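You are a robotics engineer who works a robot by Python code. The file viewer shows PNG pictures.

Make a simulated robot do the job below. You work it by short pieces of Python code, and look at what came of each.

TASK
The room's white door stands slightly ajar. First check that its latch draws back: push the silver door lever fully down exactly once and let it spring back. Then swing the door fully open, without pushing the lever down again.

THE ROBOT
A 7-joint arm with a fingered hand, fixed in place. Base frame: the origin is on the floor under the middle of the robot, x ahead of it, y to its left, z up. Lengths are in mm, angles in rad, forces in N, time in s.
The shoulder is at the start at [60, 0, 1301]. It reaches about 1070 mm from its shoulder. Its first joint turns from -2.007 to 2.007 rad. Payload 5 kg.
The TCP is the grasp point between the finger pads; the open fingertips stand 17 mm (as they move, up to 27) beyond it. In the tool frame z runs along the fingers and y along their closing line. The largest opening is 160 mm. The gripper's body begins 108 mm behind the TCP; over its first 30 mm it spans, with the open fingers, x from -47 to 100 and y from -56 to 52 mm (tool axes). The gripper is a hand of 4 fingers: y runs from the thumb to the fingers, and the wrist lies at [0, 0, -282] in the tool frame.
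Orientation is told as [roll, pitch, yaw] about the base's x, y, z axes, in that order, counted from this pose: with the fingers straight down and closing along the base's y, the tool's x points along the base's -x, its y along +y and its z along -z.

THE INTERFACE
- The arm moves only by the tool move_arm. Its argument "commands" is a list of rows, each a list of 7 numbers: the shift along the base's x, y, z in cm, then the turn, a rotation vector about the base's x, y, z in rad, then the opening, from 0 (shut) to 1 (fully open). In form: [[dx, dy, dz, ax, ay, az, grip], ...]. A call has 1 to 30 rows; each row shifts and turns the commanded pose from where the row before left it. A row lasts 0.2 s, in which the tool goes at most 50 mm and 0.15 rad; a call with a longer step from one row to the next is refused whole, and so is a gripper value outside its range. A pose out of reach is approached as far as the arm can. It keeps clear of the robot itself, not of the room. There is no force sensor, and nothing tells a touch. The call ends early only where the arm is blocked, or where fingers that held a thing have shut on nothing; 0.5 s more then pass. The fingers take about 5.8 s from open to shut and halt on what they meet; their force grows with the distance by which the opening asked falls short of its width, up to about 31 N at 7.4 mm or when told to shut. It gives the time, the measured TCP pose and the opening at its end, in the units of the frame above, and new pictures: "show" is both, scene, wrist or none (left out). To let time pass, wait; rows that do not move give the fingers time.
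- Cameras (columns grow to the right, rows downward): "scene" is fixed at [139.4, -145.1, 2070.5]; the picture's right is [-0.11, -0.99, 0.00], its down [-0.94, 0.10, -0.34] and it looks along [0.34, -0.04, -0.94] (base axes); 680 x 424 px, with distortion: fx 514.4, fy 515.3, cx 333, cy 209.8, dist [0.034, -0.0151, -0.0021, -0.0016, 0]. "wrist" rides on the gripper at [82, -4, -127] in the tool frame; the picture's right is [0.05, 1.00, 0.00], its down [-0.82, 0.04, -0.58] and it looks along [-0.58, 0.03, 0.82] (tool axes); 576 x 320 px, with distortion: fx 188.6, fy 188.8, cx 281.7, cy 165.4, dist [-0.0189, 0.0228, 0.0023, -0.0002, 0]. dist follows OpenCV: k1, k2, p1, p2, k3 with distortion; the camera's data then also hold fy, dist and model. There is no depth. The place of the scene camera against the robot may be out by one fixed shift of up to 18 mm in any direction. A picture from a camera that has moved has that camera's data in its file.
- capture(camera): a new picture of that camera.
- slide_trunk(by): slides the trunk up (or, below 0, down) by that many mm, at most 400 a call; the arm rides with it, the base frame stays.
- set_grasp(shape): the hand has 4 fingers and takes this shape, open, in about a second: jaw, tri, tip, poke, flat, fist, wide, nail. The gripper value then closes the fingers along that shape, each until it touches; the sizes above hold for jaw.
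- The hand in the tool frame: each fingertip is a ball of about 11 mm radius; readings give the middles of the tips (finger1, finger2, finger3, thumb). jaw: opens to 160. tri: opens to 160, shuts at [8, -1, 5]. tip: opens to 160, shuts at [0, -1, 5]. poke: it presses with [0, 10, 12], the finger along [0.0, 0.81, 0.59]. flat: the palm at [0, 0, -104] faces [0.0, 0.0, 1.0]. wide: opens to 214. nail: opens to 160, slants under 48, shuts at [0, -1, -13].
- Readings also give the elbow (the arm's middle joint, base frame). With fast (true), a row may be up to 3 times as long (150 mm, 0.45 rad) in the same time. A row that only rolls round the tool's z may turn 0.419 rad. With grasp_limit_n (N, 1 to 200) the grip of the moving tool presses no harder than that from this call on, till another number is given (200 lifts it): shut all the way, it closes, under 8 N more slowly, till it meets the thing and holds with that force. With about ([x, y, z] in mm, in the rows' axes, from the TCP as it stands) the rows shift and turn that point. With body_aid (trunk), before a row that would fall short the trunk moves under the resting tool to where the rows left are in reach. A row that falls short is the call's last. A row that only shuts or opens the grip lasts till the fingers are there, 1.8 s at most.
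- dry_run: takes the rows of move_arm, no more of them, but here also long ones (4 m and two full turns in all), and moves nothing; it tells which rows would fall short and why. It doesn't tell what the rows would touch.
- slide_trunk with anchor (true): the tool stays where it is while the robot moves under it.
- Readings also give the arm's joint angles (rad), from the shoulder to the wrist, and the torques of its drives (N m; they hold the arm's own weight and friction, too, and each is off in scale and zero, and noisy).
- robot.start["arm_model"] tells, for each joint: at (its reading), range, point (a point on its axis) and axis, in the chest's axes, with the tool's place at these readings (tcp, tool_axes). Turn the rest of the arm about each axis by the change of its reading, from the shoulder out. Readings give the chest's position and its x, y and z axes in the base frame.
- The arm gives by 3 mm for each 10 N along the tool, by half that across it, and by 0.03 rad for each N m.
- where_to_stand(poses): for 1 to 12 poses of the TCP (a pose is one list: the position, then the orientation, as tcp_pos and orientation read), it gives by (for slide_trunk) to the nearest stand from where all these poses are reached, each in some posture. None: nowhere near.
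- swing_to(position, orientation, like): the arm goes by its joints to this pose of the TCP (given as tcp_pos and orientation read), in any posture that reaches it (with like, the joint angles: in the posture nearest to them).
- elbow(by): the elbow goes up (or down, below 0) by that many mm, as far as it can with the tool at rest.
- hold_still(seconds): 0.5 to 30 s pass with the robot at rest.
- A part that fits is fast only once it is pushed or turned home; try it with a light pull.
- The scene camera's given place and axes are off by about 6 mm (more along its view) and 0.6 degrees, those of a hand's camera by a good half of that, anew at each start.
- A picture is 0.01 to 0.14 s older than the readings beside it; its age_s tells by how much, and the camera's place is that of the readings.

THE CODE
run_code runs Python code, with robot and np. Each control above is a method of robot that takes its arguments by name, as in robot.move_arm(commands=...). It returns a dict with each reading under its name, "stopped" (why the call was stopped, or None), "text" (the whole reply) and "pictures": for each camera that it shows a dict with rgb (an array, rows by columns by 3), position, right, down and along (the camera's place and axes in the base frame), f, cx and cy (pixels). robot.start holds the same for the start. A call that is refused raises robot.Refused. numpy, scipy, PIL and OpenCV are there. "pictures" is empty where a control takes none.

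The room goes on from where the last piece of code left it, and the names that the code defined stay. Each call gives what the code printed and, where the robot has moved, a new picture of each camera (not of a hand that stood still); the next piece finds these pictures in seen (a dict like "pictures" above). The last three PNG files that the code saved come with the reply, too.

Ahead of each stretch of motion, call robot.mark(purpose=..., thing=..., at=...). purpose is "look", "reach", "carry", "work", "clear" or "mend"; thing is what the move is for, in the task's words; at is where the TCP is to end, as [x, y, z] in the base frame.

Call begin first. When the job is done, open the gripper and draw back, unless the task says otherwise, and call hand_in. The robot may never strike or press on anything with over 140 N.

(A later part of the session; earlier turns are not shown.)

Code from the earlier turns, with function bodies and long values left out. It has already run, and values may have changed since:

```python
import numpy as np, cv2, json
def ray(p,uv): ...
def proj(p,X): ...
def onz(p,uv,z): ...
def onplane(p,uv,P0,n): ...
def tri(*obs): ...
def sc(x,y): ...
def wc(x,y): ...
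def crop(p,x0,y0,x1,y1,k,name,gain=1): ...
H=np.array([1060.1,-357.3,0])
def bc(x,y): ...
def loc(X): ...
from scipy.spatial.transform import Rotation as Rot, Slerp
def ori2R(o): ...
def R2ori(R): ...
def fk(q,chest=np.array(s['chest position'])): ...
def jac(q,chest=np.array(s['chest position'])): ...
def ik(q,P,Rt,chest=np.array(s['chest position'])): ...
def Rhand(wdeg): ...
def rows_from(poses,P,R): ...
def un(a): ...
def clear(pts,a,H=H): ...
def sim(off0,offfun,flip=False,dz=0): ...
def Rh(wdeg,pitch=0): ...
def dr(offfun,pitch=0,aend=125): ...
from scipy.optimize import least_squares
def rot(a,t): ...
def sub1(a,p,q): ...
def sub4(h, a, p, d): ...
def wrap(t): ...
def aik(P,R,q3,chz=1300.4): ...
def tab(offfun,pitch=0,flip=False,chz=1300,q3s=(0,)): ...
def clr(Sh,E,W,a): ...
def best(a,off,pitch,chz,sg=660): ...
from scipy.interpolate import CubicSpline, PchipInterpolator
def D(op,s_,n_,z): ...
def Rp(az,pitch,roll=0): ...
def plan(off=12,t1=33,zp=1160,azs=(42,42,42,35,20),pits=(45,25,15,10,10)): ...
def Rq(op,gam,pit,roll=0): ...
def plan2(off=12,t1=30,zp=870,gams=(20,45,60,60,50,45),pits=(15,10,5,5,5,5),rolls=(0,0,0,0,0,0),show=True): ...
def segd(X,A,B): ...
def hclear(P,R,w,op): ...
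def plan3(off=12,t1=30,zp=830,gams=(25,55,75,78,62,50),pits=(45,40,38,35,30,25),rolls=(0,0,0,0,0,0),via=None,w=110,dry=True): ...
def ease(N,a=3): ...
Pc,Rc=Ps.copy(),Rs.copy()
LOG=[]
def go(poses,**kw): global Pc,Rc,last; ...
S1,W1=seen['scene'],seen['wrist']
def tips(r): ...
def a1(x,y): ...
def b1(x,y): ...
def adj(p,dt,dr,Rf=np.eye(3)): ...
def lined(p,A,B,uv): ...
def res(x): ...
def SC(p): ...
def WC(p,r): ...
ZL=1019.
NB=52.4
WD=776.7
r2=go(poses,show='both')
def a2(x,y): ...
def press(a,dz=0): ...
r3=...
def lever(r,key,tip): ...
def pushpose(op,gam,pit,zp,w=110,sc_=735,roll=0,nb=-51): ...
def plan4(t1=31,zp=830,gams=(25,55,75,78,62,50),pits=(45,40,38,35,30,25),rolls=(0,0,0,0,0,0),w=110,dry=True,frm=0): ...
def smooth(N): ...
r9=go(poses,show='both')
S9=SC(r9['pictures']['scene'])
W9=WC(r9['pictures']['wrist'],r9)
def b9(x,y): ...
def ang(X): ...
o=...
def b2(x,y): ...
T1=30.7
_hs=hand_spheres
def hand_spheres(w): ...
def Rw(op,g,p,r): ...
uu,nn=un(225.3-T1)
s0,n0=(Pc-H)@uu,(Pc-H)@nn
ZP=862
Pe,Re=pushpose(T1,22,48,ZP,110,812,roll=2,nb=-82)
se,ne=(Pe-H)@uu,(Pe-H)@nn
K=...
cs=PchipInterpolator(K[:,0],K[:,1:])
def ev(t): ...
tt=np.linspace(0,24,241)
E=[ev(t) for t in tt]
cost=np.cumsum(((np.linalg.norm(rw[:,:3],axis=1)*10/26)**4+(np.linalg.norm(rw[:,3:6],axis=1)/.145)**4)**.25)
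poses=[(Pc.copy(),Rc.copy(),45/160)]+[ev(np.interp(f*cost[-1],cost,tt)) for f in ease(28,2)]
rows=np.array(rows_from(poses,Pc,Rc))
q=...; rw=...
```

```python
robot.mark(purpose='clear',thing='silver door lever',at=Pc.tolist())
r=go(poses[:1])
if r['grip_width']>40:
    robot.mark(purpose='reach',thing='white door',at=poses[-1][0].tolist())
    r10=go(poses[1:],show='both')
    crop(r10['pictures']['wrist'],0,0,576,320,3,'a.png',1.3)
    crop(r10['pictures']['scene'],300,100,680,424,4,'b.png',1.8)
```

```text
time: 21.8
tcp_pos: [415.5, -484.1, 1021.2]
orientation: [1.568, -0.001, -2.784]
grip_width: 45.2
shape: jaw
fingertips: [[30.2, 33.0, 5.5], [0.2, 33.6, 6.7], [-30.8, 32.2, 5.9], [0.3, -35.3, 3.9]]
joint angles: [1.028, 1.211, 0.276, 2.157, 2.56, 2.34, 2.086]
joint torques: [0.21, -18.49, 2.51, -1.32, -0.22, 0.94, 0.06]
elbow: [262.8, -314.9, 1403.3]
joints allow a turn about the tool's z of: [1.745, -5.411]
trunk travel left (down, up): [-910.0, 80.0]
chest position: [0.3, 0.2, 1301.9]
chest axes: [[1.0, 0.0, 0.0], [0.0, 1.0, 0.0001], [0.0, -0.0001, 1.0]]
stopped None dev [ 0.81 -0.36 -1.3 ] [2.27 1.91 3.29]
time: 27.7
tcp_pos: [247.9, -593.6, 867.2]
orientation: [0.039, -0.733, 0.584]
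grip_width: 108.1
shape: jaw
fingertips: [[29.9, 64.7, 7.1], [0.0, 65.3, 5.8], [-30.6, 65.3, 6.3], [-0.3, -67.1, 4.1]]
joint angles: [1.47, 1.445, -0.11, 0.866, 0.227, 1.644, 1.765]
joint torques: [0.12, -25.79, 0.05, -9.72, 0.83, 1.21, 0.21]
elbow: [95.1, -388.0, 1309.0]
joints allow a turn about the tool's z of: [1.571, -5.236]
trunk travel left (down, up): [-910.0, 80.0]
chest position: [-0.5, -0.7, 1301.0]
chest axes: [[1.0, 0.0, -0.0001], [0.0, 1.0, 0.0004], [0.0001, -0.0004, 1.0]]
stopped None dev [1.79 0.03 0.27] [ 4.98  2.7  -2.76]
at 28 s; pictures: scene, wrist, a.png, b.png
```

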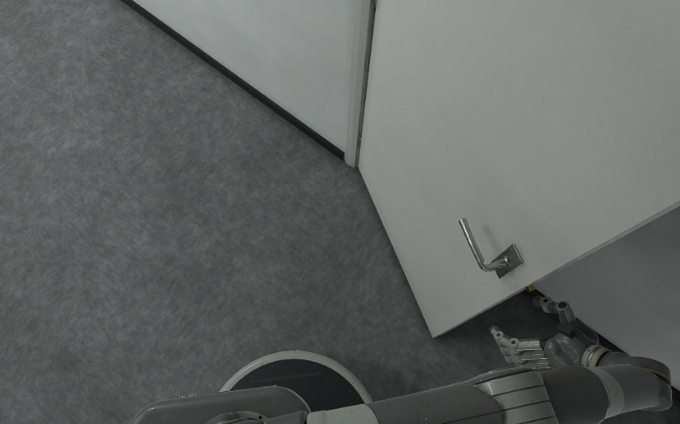

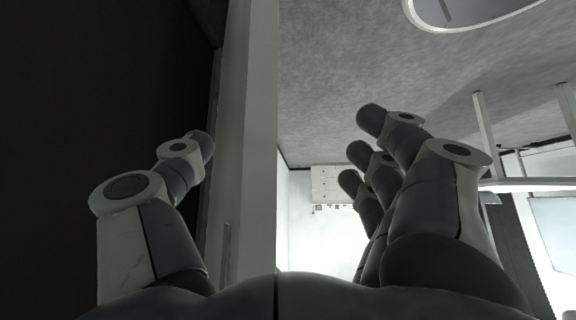

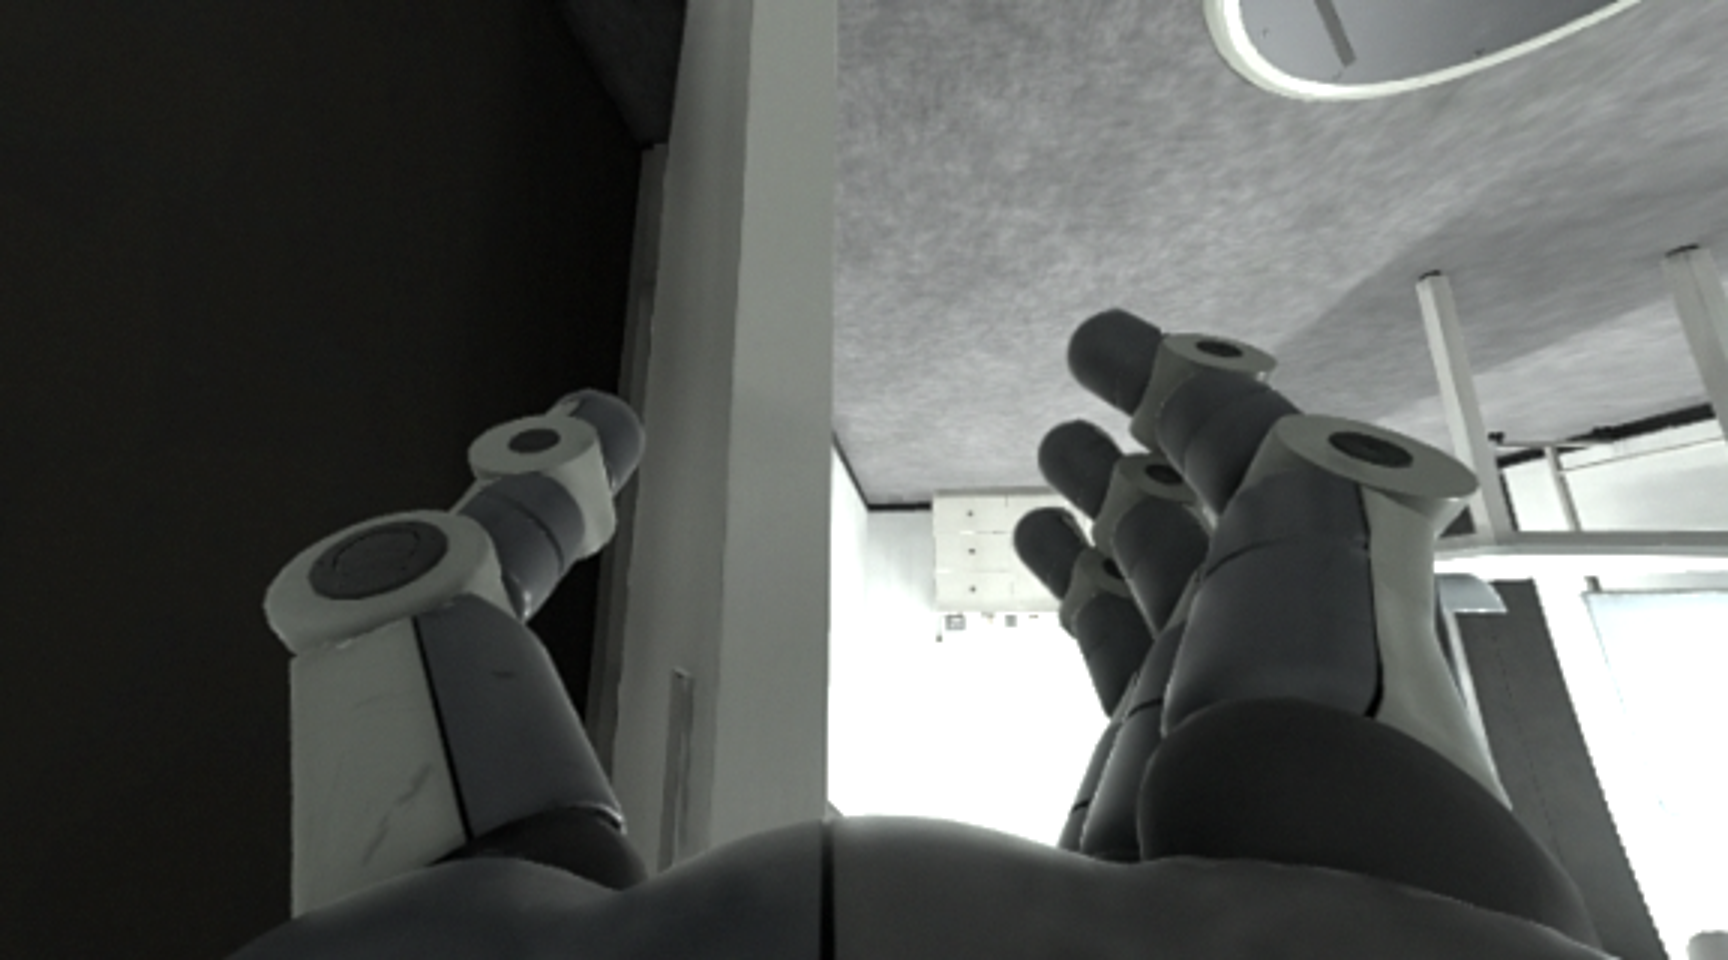

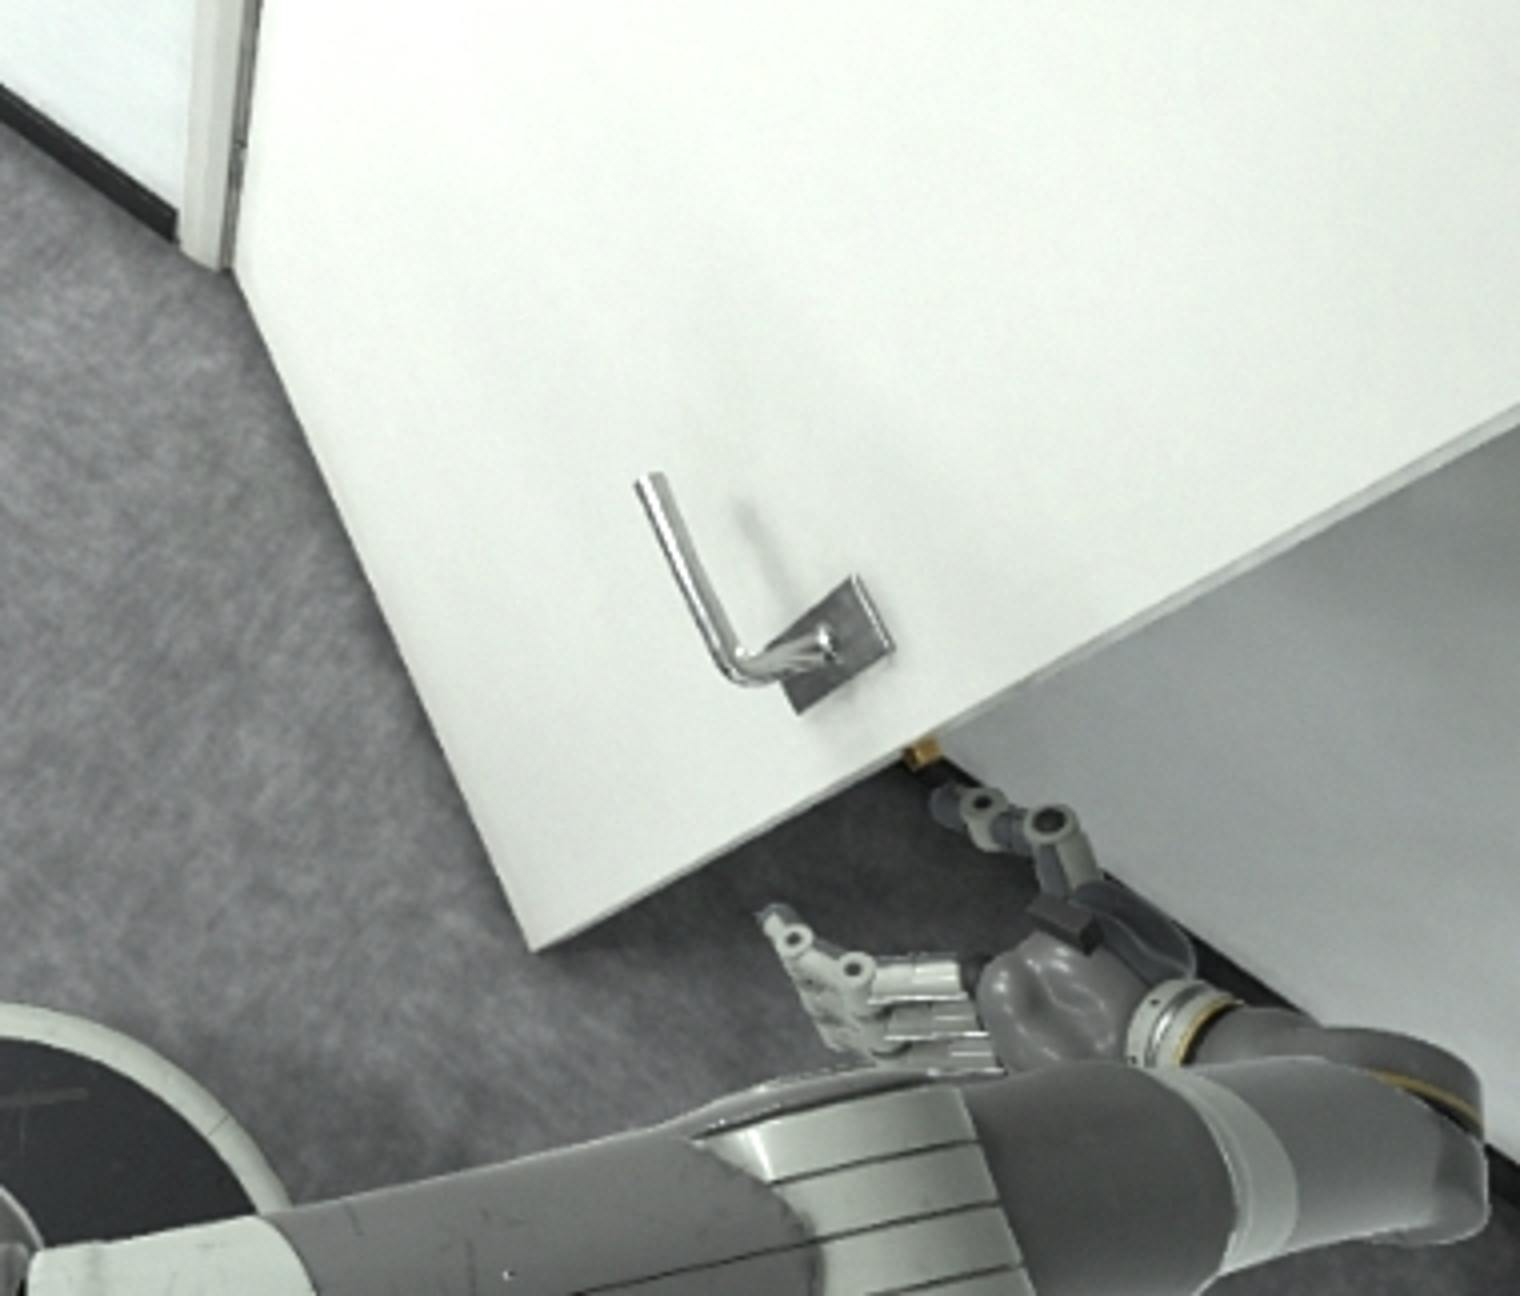

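```python
W10=WC(r10['pictures']['wrist'],r10);S10=SC(r10['pictures']['scene'])
X=onz(S10,b9(533,951),8);print('corner',ang(X),np.linalg.norm((X-H)[:2]))
for uv in[(733,380),(833,380),(712,800),(827,780),(752,20),(837,20)]:
    X=onplane(W10,wc(*uv),H+WD*uu,uu);print(uv,(X-H)@nn,X[2])
TH=40
ks=[T1,50,65,78,90,110,130]
fg=PchipInterpolator(ks,[(30,46,-2),(60,43,-28),(85,42,-54),(102,44,-75),(110,46,-90),(110,46,-90),(110,46,-90)])
def pp(op,nb=-(TH+11),sc_=736):
    g,p,r=fg(max(op,T1));return (*pushpose(op,g,p,ZP,108,sc_,r,nb),110/160)
ins=[(*pushpose(T1,g,p,ZP,108,s_,r,nb),110/160) for g,p,r,s_,nb in[(22.5,48,1.8,805,-81),(24,47.6,1,790,-79),(25.7,47.2,.3,772,-76),(27.4,46.7,-.6,755,-72),(28.8,46.3,-1.4,743,-66),(29.6,46,-1.8,737.5,-59),(30,46,-2,736,-52)]]
v=np.r_[.6,.8,1.0,1.25,1.5,np.full(24,1.7),1.55,1.35,1.15,.95,.8,.65,.5,.35]
ops=T1+np.cumsum(v);print(ops[-1],len(ops))
poses=ins+[pp(o) for o in ops];oo=[T1]*len(ins)+list(ops)
rows=np.array(rows_from(poses,Pc,Rc));q=np.array(last['joint angles'])
for (p,r,g),rw,o in zip(poses,rows,oo):
    q,e=ik(q,p,r);pts=fk(q)[2]
    print(round(o,1),round(np.linalg.norm(rw[:3])*10),round(np.linalg.norm(rw[3:6]),3),q,clear(pts,225.3-o),hclear(p,r,108,o))
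print(robot.dry_run(commands=rows_from(poses[::2]+[pp(o) for o in(90,95,100,105,110,115,120)],Pc,Rc))['text'])
```

```text
corner 30.74738419166289 777.4587372367472
(733, 380) -41.984253192547506 824.587838473242
(833, 380) -2.571705565564982 817.5087664057303
(712, 800) -41.34143039737654 965.7484358007239
(827, 780) -2.8091794584091385 963.4287070235584
(752, 20) -42.40381922515275 656.6501071488991
(837, 20) -2.962139561768355 636.1616787847104
83.95000000000002 37
30.7 7 0.012 [ 1.46  1.45 -0.11  0.86  0.22  1.65  1.76] [265, 198] (37, 18, 60, 72)
30.7 13 0.038 [ 1.45  1.46 -0.1   0.84  0.21  1.66  1.74] [261, 187] (29, 18, 54, 60)
30.7 16 0.04 [ 1.43  1.47 -0.09  0.83  0.19  1.67  1.72] [256, 174] (25, 18, 47, 46)
30.7 15 0.043 [ 1.41  1.48 -0.08  0.81  0.18  1.69  1.7 ] [251, 162] (21, 18, 38, 32)
30.7 11 0.037 [ 1.4   1.48 -0.07  0.82  0.17  1.69  1.68] [248, 154] (15, 18, 27, 23)
30.7 8 0.02 [ 1.4   1.47 -0.07  0.84  0.17  1.68  1.66] [247, 150] (8, 18, 20, 18)
30.7 7 0.01 [ 1.39  1.45 -0.06  0.88  0.17  1.66  1.65] [247, 149] (1, 18, 15, 16)
31.3 8 0.016 [ 1.4   1.43 -0.06  0.93  0.18  1.64  1.63] [241, 150] (0, 18, 15, 17)
32.1 10 0.022 [ 1.4   1.41 -0.05  0.98  0.18  1.61  1.6 ] [233, 151] (0, 18, 16, 20)
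33.1 12 0.028 [ 1.41  1.39 -0.05  1.04  0.19  1.58  1.57] [223, 152] (0, 18, 18, 23)
34.4 15 0.035 [ 1.42  1.36 -0.04  1.1   0.19  1.55  1.52] [213, 153] (0, 18, 20, 26)
35.8 18 0.044 [ 1.43  1.34 -0.02  1.18  0.19  1.51  1.47] [201, 155] (0, 18, 23, 31)
37.6 20 0.051 [ 1.44  1.31 -0.01  1.25  0.19  1.47  1.42] [191, 158] (0, 18, 26, 37)
39.2 20 0.052 [1.45 1.29 0.   1.32 0.2  1.42 1.36] [183, 160] (0, 18, 29, 42)
41.0 20 0.053 [1.46 1.27 0.01 1.39 0.2  1.38 1.31] [177, 162] (0, 18, 33, 48)
42.6 19 0.054 [1.47 1.25 0.03 1.45 0.2  1.34 1.26] [175, 164] (0, 18, 36, 54)
44.3 19 0.055 [1.48 1.24 0.04 1.5  0.2  1.3  1.21] [176, 167] (0, 18, 39, 58)
46.0 19 0.056 [1.49 1.23 0.06 1.56 0.2  1.26 1.16] [179, 171] (0, 18, 43, 62)
47.8 19 0.057 [1.5  1.22 0.07 1.61 0.2  1.21 1.11] [181, 176] (0, 18, 46, 66)
49.4 19 0.058 [1.5  1.21 0.09 1.66 0.2  1.17 1.06] [185, 182] (0, 18, 50, 70)
51.1 19 0.06 [1.51 1.2  0.11 1.71 0.2  1.13 1.02] [189, 191] (0, 18, 54, 75)
52.8 18 0.064 [1.51 1.2  0.12 1.75 0.2  1.08 0.98] [192, 200] (0, 18, 57, 79)
54.6 18 0.067 [1.52 1.2  0.14 1.79 0.19 1.04 0.93] [197, 212] (0, 18, 61, 84)
56.2 18 0.069 [1.52 1.2  0.16 1.82 0.19 1.   0.89] [201, 224] (0, 18, 65, 84)
57.9 18 0.07 [1.52 1.2  0.18 1.86 0.19 0.96 0.85] [205, 235] (0, 18, 66, 85)
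59.6 19 0.07 [1.52 1.21 0.21 1.89 0.18 0.91 0.82] [210, 244] (0, 18, 67, 85)
61.4 19 0.068 [1.51 1.21 0.23 1.92 0.18 0.87 0.79] [216, 248] (0, 18, 69, 86)
63.0 19 0.066 [1.51 1.22 0.25 1.95 0.18 0.82 0.76] [221, 252] (0, 18, 71, 86)
64.8 20 0.062 [1.5  1.23 0.28 1.98 0.19 0.77 0.73] [228, 256] (0, 18, 73, 86)
66.4 20 0.06 [1.49 1.24 0.3  2.01 0.19 0.72 0.71] [236, 259] (0, 18, 75, 87)
68.2 20 0.061 [1.48 1.25 0.33 2.04 0.2  0.67 0.7 ] [244, 262] (0, 18, 78, 87)
69.9 20 0.06 [1.46 1.26 0.35 2.06 0.2  0.61 0.68] [252, 263] (0, 18, 81, 86)
71.6 21 0.059 [1.44 1.27 0.38 2.08 0.21 0.56 0.67] [262, 264] (0, 18, 84, 86)
73.3 21 0.056 [1.42 1.28 0.41 2.1  0.22 0.51 0.67] [273, 264] (0, 18, 86, 86)
75.0 21 0.052 [1.4  1.3  0.44 2.12 0.23 0.45 0.67] [285, 263] (0, 18, 89, 86)
76.7 21 0.047 [1.37 1.32 0.47 2.13 0.24 0.39 0.67] [298, 261] (0, 18, 92, 85)
78.2 20 0.038 [1.35 1.33 0.49 2.14 0.25 0.34 0.67] [311, 260] (0, 18, 92, 85)
79.6 17 0.035 [1.33 1.35 0.52 2.15 0.26 0.29 0.68] [323, 258] (0, 18, 91, 84)
80.7 15 0.032 [1.31 1.36 0.54 2.15 0.27 0.26 0.68] [334, 257] (0, 18, 90, 83)
81.7 12 0.027 [1.29 1.37 0.55 2.16 0.27 0.23 0.68] [343, 255] (0, 18, 88, 81)
82.5 10 0.022 [1.27 1.38 0.56 2.16 0.28 0.2  0.69] [351, 254] (0, 18, 87, 79)
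83.1 8 0.018 [1.26 1.38 0.58 2.15 0.28 0.19 0.69] [357, 252] (0, 18, 86, 77)
83.6 7 0.013 [1.25 1.39 0.58 2.15 0.29 0.17 0.69] [363, 251] (0, 18, 85, 76)
84.0 5 0.009 [1.24 1.39 0.59 2.15 0.29 0.16 0.69] [366, 251] (0, 18, 85, 76)
every row is in reach
fingertips at the last pose, as now bent (base frame): [[751.0, 255.0, 768.0], [734.0, 279.0, 769.0], [716.0, 303.0, 769.0], [810.0, 333.0, 862.0]]
at 28 s; pictures: scene, wrist
```

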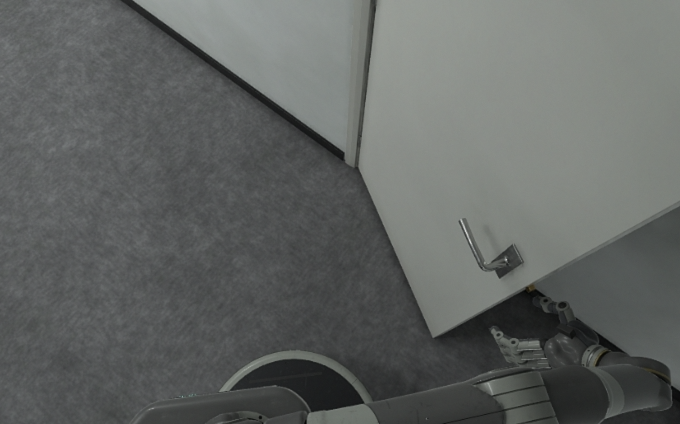

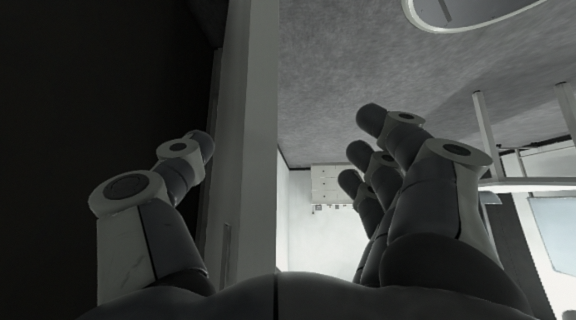

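```python
TH=42;SCn=742
fg=PchipInterpolator(ks,[(30,44.5,-4),(60,43,-29),(85,42,-54),(102,44,-75),(110,46,-90),(110,46,-90),(110,46,-90)])
def pp(op,nb=-(TH+11),sc_=SCn):
    g,p,r=fg(max(op,T1));return (*pushpose(op,g,p,ZP,108,sc_,r,nb),110/160)
ins=[(*pushpose(T1,g,p,ZP,108,s_,r,nb),110/160) for g,p,r,s_,nb in[(22.5,47.8,1.6,805,-81),(24,47.1,.5,791,-79),(25.7,46.3,-.8,775,-76),(27.4,45.5,-2,760,-72),(28.8,45,-3,749,-66),(29.6,44.6,-3.7,743.5,-59),(30,44.5,-4,742,-52)]]
v=np.r_[.6,.8,1.05,1.3,1.55,np.full(11,1.8),1.6,1.35,1.1,.85,.6,.4,.2]
ops=T1+np.cumsum(v);poses=ins+[pp(o) for o in ops];print(len(poses),ops[-1],[hclear(p,r,108,T1) for p,r,_ in ins[-3:]])
d=robot.dry_run(commands=rows_from(poses,Pc,Rc))['text'];print(d)
if d.startswith('every'):
    robot.mark(purpose='work',thing='white door',at=poses[-1][0].tolist())
    r11=go(poses,show='both');OP=ops[-1]
    crop(r11['pictures']['wrist'],0,0,576,320,3,'a.png',1.3)
    crop(r11['pictures']['scene'],200,100,580,424,4,'b.png',1.8)
```

```text
30 61.900000000000006 [(15, 18, 35, 33), (8, 18, 28, 29), (1, 18, 23, 27)]
every row is in reach
fingertips at the last pose, as now bent (base frame): [[235.0, -243.0, 772.0], [220.0, -222.0, 787.0], [206.0, -200.0, 802.0], [327.0, -203.0, 862.0]]
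time: 34.0
tcp_pos: [271.0, -215.1, 827.9]
orientation: [-0.696, -0.514, 2.147]
grip_width: 108.8
shape: jaw
fingertips: [[29.9, 64.7, 7.1], [0.0, 65.3, 5.8], [-30.6, 65.3, 6.3], [-0.3, -67.1, 4.1]]
joint angles: [1.522, 1.211, 0.236, 1.939, 0.176, 0.85, 0.775]
joint torques: [-0.65, -18.4, 3.76, -0.07, 0.4, 1.64, 0.12]
elbow: [88.0, -375.0, 1400.7]
joints allow a turn about the tool's z of: [3.84, -4.363]
trunk travel left (down, up): [-910.0, 80.0]
chest position: [0.0, -0.8, 1300.2]
chest axes: [[1.0, 0.0, 0.0], [0.0, 1.0, 0.0002], [0.0, -0.0002, 1.0]]
stopped None dev [0.52 0.74 0.29] [ 3.09  0.65 -3.78]
at 34 s; pictures: scene, wrist, a.png, b.png
```

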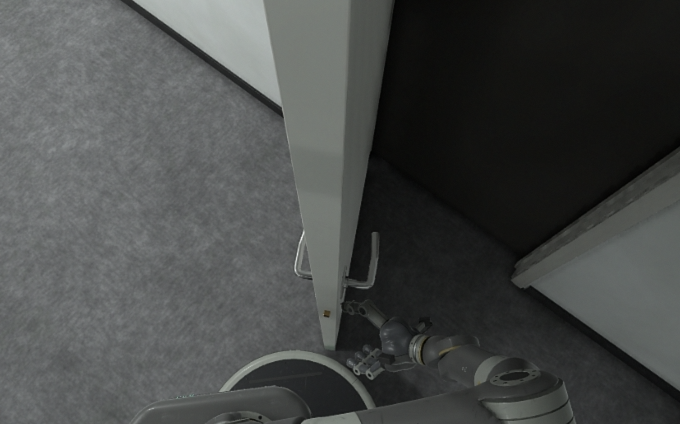

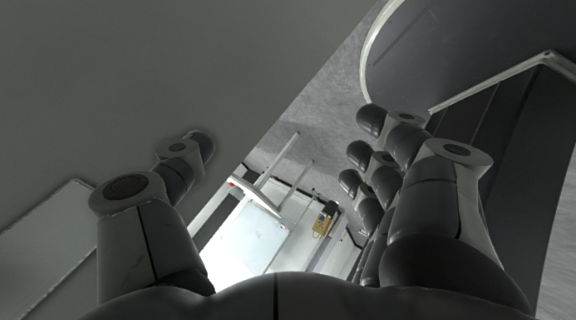

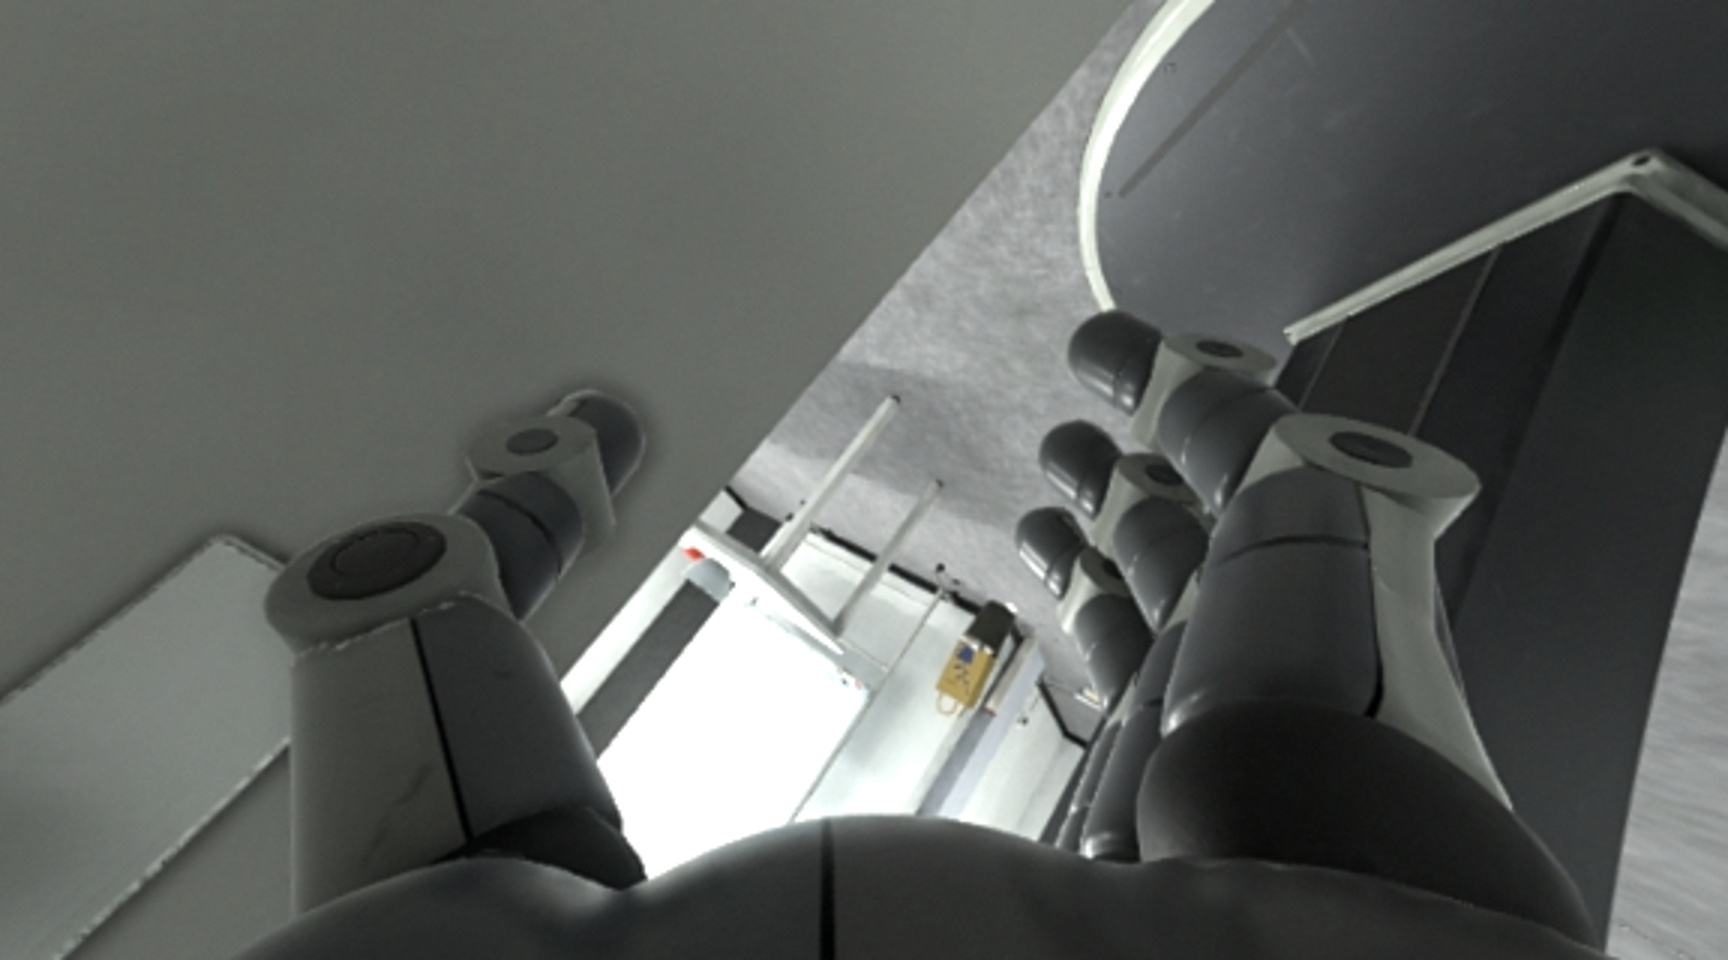

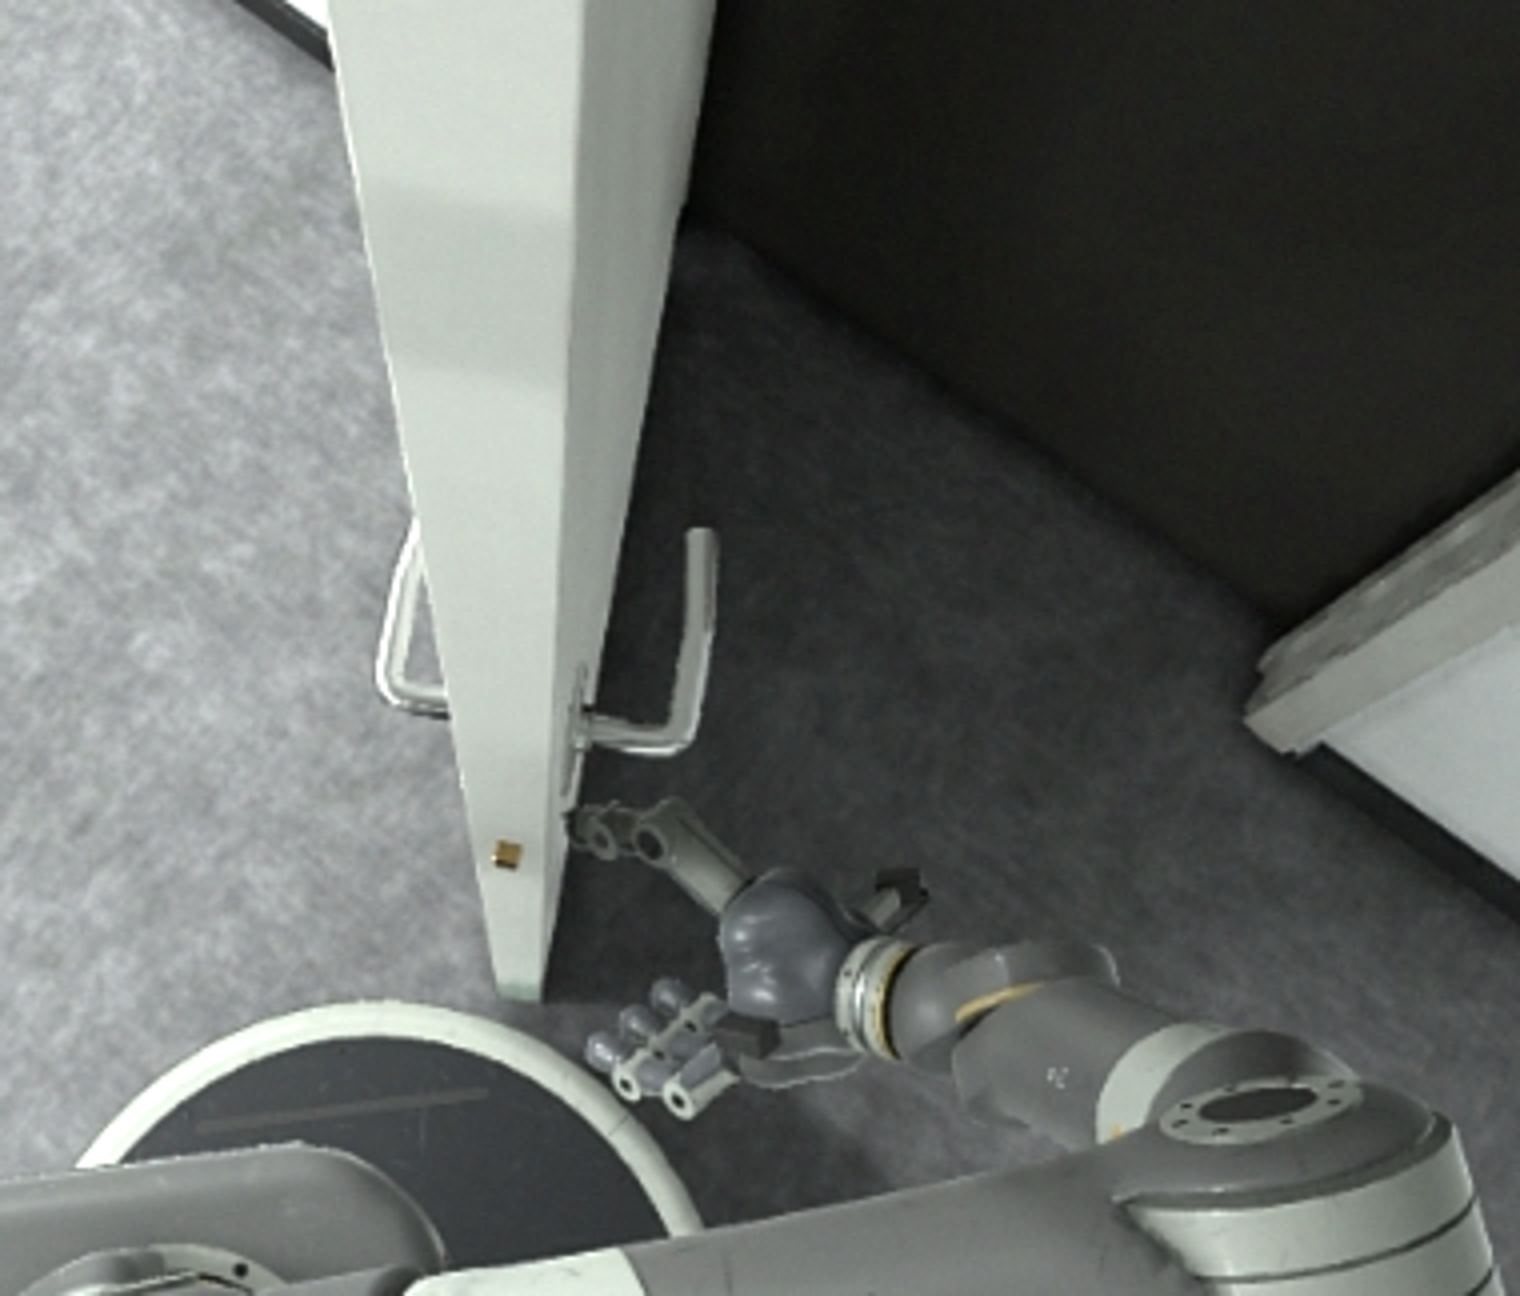

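```python
S11=SC(r11['pictures']['scene']);W11=WC(r11['pictures']['wrist'],r11)
X=onz(S11,(200+498/4-.5,100+997/4-.5),8);print('corner',ang(X),np.linalg.norm((X-H)[:2]))
uu,nn=un(225.3-OP);print('edge s',(onplane(W11,wc(725,490),H-TH*nn,nn)-H)@uu)
def goq(poses,**kw):
    global Pc,Rc,last
    r=robot.move_arm(commands=rows_from(poses,Pc,Rc),**kw);last=r
    Pc,Rc=poses[-1][0].copy(),poses[-1][1].copy();LOG.append((Pc,Rc,r));return r
def lag(r,op):
    uu,nn=un(225.3-op);return -(tips(r)[3]-D(op,SCn,-(TH+11),ZP))@nn
print('lag',lag(r11,OP))
ops=OP+np.cumsum([.4,.8,1.2,1.5,1.7,1.7,1.7,1.7,1.6,1.4,1.2,1,.8,.6,.5,.3])
first=[pp(o) for o in ops];steps=[[ops[-1]+1.8*k+d for d in(.55,1.25,1.8)] for k in range(9)];sp=[[pp(o) for o in st] for st in steps]
robot.mark(purpose='work',thing='white door',at=pp(90)[0].tolist())
r=goq(first);OP=ops[-1];print(round(OP,1),round(lag(r,OP),1),r['fingertips'][3],r['joint torques'],r['stopped'])
for st,ps in zip(steps,sp):
    if lag(r,OP)>3.5 or r['stopped']:break
    r=goq(ps);OP=st[-1];print(round(OP,1),round(lag(r,OP),1),r['fingertips'][3],r['joint torques'],r['stopped'],r['time'])
print(r['text'])
```

```text
corner 62.42708914235388 783.9553237634295
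edge s 776.5263217653629
lag -0.4910036434795092
80.0 0.2 [-0.1, -67.8, 3.6] [0.35, -14.58, 5.85, 3.84, 0.33, 1.15, 0.1] None
81.8 0.6 [-0.1, -67.8, 3.6] [0.25, -15.62, 6.27, 3.76, 0.2, 1.27, 0.1] None 38.7
83.6 -1.4 [-0.1, -67.8, 3.6] [-0.2, -14.94, 7.24, 3.8, 0.1, 1.13, 0.1] None 39.8
85.4 -2.1 [-0.1, -67.8, 3.6] [0.75, -15.18, 6.81, 3.5, 0.22, 1.01, 0.12] None 40.7
87.2 -0.3 [-0.4, -67.5, 3.1] [0.31, -14.99, 6.75, 3.43, 0.14, 0.93, 0.1] None 41.7
89.0 -0.2 [-0.4, -67.5, 3.1] [0.52, -14.49, 7.4, 3.34, -0.02, 1.12, 0.08] None 42.7
90.8 -0.7 [-0.4, -67.5, 3.1] [0.35, -14.71, 7.77, 4.09, 0.08, 0.85, 0.09] None 43.6
92.6 0.7 [-0.4, -67.5, 3.1] [0.35, -14.21, 8.37, 3.85, -0.01, 0.76, 0.11] None 44.5
94.4 -1.5 [-0.4, -67.5, 3.1] [-0.29, -14.24, 8.72, 4.37, -0.02, 0.73, 0.11] None 45.5
96.2 0.7 [-0.4, -67.5, 3.1] [0.56, -15.38, 8.22, 4.53, -0.17, 0.83, 0.14] None 46.6
time: 46.6
tcp_pos: [517.3, 134.9, 817.8]
orientation: [-0.767, -0.006, 2.606]
grip_width: 108.8
shape: jaw
fingertips: [[29.9, 64.7, 7.1], [0.0, 65.3, 5.8], [-30.6, 65.3, 6.3], [-0.4, -67.5, 3.1]]
joint angles: [1.012, 1.583, 0.801, 2.101, 0.482, -0.265, 0.902]
joint torques: [0.56, -15.38, 8.22, 4.53, -0.17, 0.83, 0.14]
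elbow: [289.5, -313.0, 1270.2]
joints allow a turn about the tool's z of: [1.92, -6.283]
trunk travel left (down, up): [-910.0, 80.0]
chest position: [0.4, 1.5, 1301.5]
chest axes: [[1.0, 0.0, -0.0001], [0.0, 1.0, 0.0], [0.0001, 0.0, 1.0]]
at 47 s; pictures: scene, wrist
```

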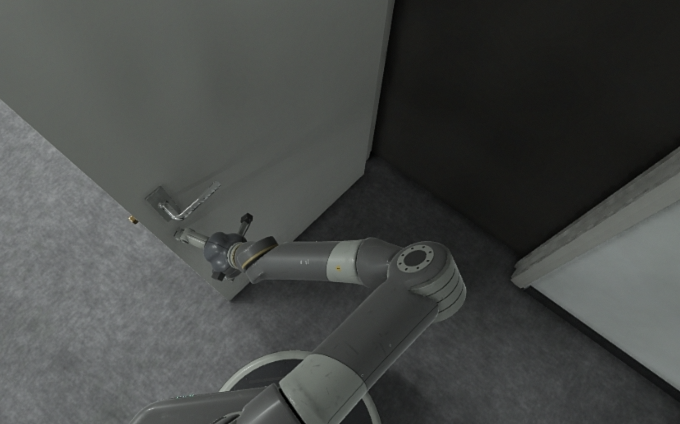

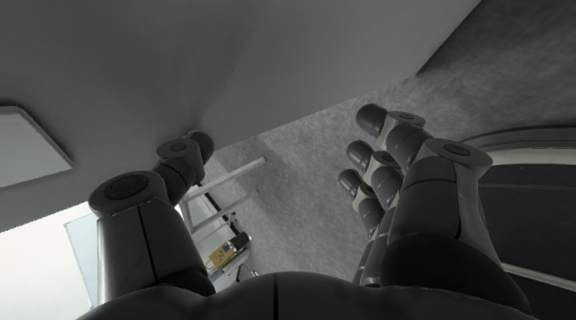

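```python
r12=last;S12=SC(seen['scene']);W12=WC(seen['wrist'],r12)
uu,nn=un(225.3-OP)
for uv in[(250,137),(350,99),(40,218)]:
    X=onplane(W12,uv,H-TH*nn,nn);print('edge s',(X-H)@uu,X[2])
X=onz(S12,(230,301),8);print('back corner',(X-H)@uu,(X-H)@nn)
crop(S12,110,130,400,330,5,'b.png',1.8);crop(W12,0,0,576,320,3,'a.png',1.3)
print(robot.dry_run(commands=rows_from([pp(o) for o in np.arange(98,131,2)],Pc,Rc))['text'])
```

```text
edge s 767.0748889448743 798.1199285657503
edge s 765.7300853566196 554.312997257098
edge s 769.2456820425966 959.7011654214841
back corner 784.2521606907553 -38.44577342746357
every row is in reach
fingertips at the last pose, as now bent (base frame): [[861.0, 303.0, 768.0], [847.0, 330.0, 769.0], [835.0, 357.0, 769.0], [932.0, 370.0, 862.0]]
at 47 s; pictures: scene, wrist, b.png, a.png
```

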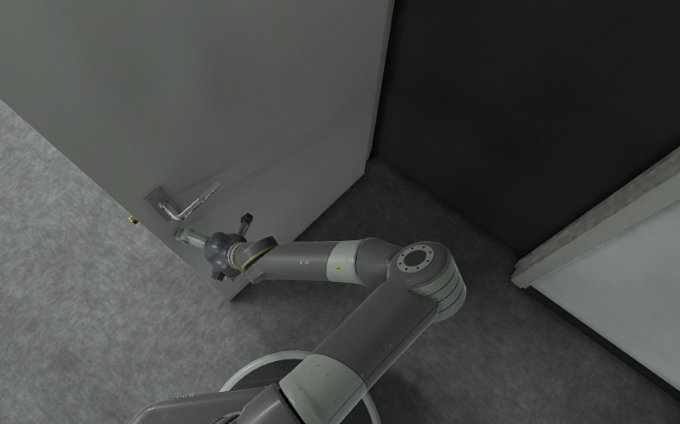

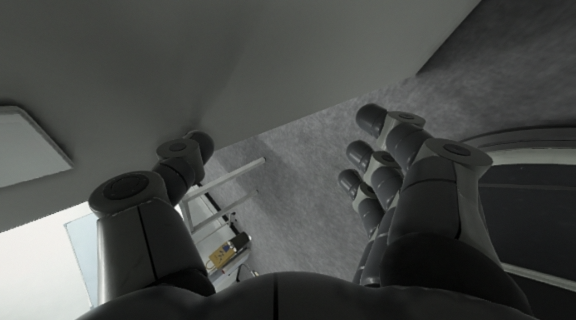

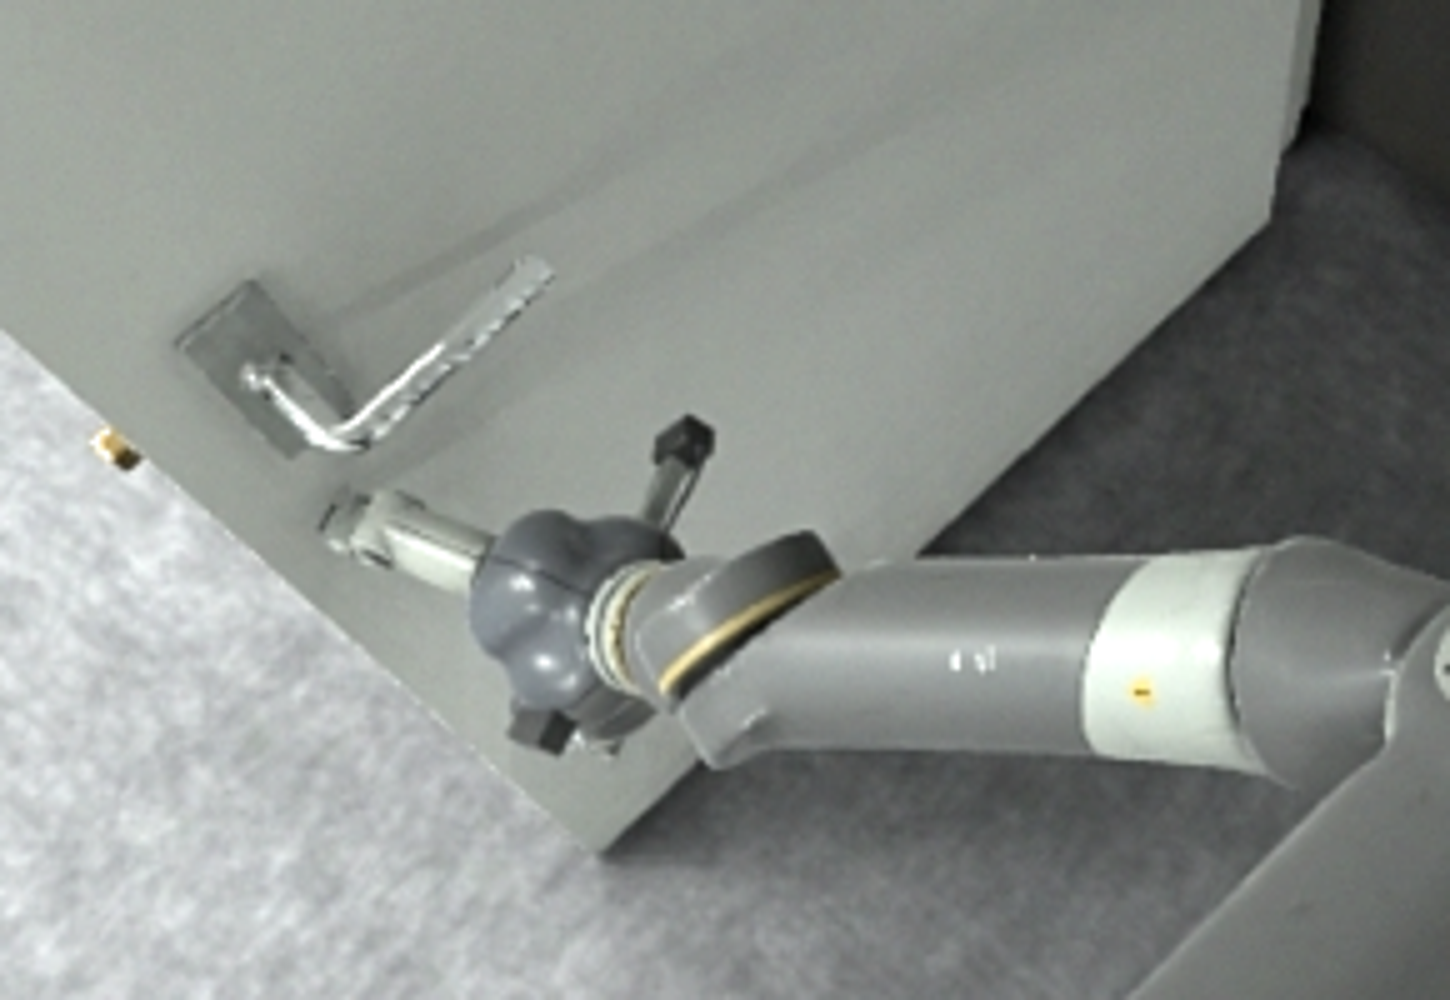

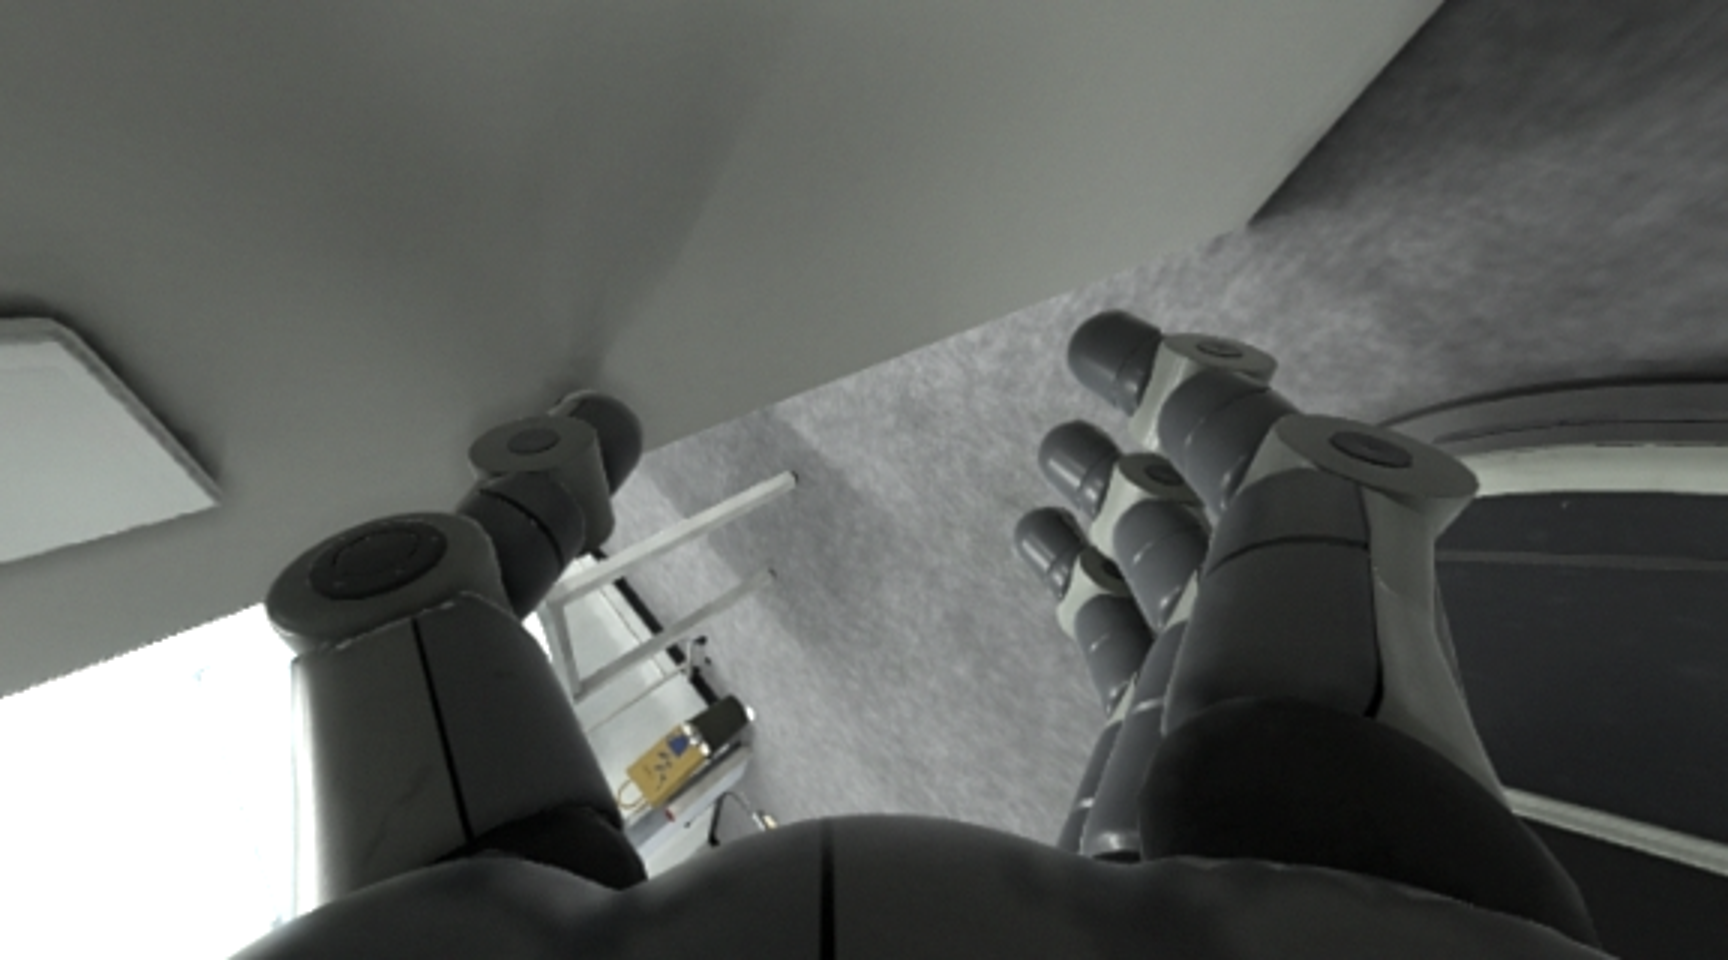

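```python
steps=[[OP+2.0*k+d for d in(.4,1.0,1.6,2.0)] for k in range(9)];sp=[[pp(o) for o in st] for st in steps]
robot.mark(purpose='work',thing='white door',at=pp(105)[0].tolist())
r=last
for st,ps in zip(steps,sp):
    if lag(r,OP)>3 or r['stopped']:break
    r=goq(ps);OP=st[-1];print(round(OP,1),round(lag(r,OP),1),r['fingertips'][3],r['joint torques'],r['stopped'],r['time'])
print(r['text'])
```

```text
98.2 0.1 [-0.4, -67.5, 3.1] [-0.55, -14.53, 9.24, 4.09, -0.1, 0.66, 0.16] None 47.8
100.2 0.8 [0.6, -65.8, 4.3] [1.13, -14.72, 10.86, 2.96, -0.35, 0.45, 0.27] None 49.1
102.2 24.9 [0.0, -54.3, 4.4] [-5.95, -13.25, 20.19, -6.88, -1.52, -0.58, 0.77] None 50.3
time: 50.3
tcp_pos: [561.2, 179.9, 827.1]
orientation: [-0.826, 0.015, 2.514]
grip_width: 107.2
shape: jaw
fingertips: [[29.9, 64.7, 7.1], [0.0, 65.3, 5.8], [-30.6, 65.3, 6.3], [0.0, -54.3, 4.4]]
joint angles: [0.958, 1.717, 0.902, 2.042, 0.459, -0.421, 1.016]
joint torques: [-5.95, -13.25, 20.19, -6.88, -1.52, -0.58, 0.77]
elbow: [304.2, -296.2, 1219.3]
joints allow a turn about the tool's z of: [0.873, -6.283]
trunk travel left (down, up): [-910.0, 80.0]
chest position: [-4.7, -3.3, 1300.3]
chest axes: [[1.0, -0.0005, 0.0034], [0.0005, 1.0, 0.0023], [-0.0034, -0.0023, 1.0]]
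at 50 s; pictures: scene, wrist
```

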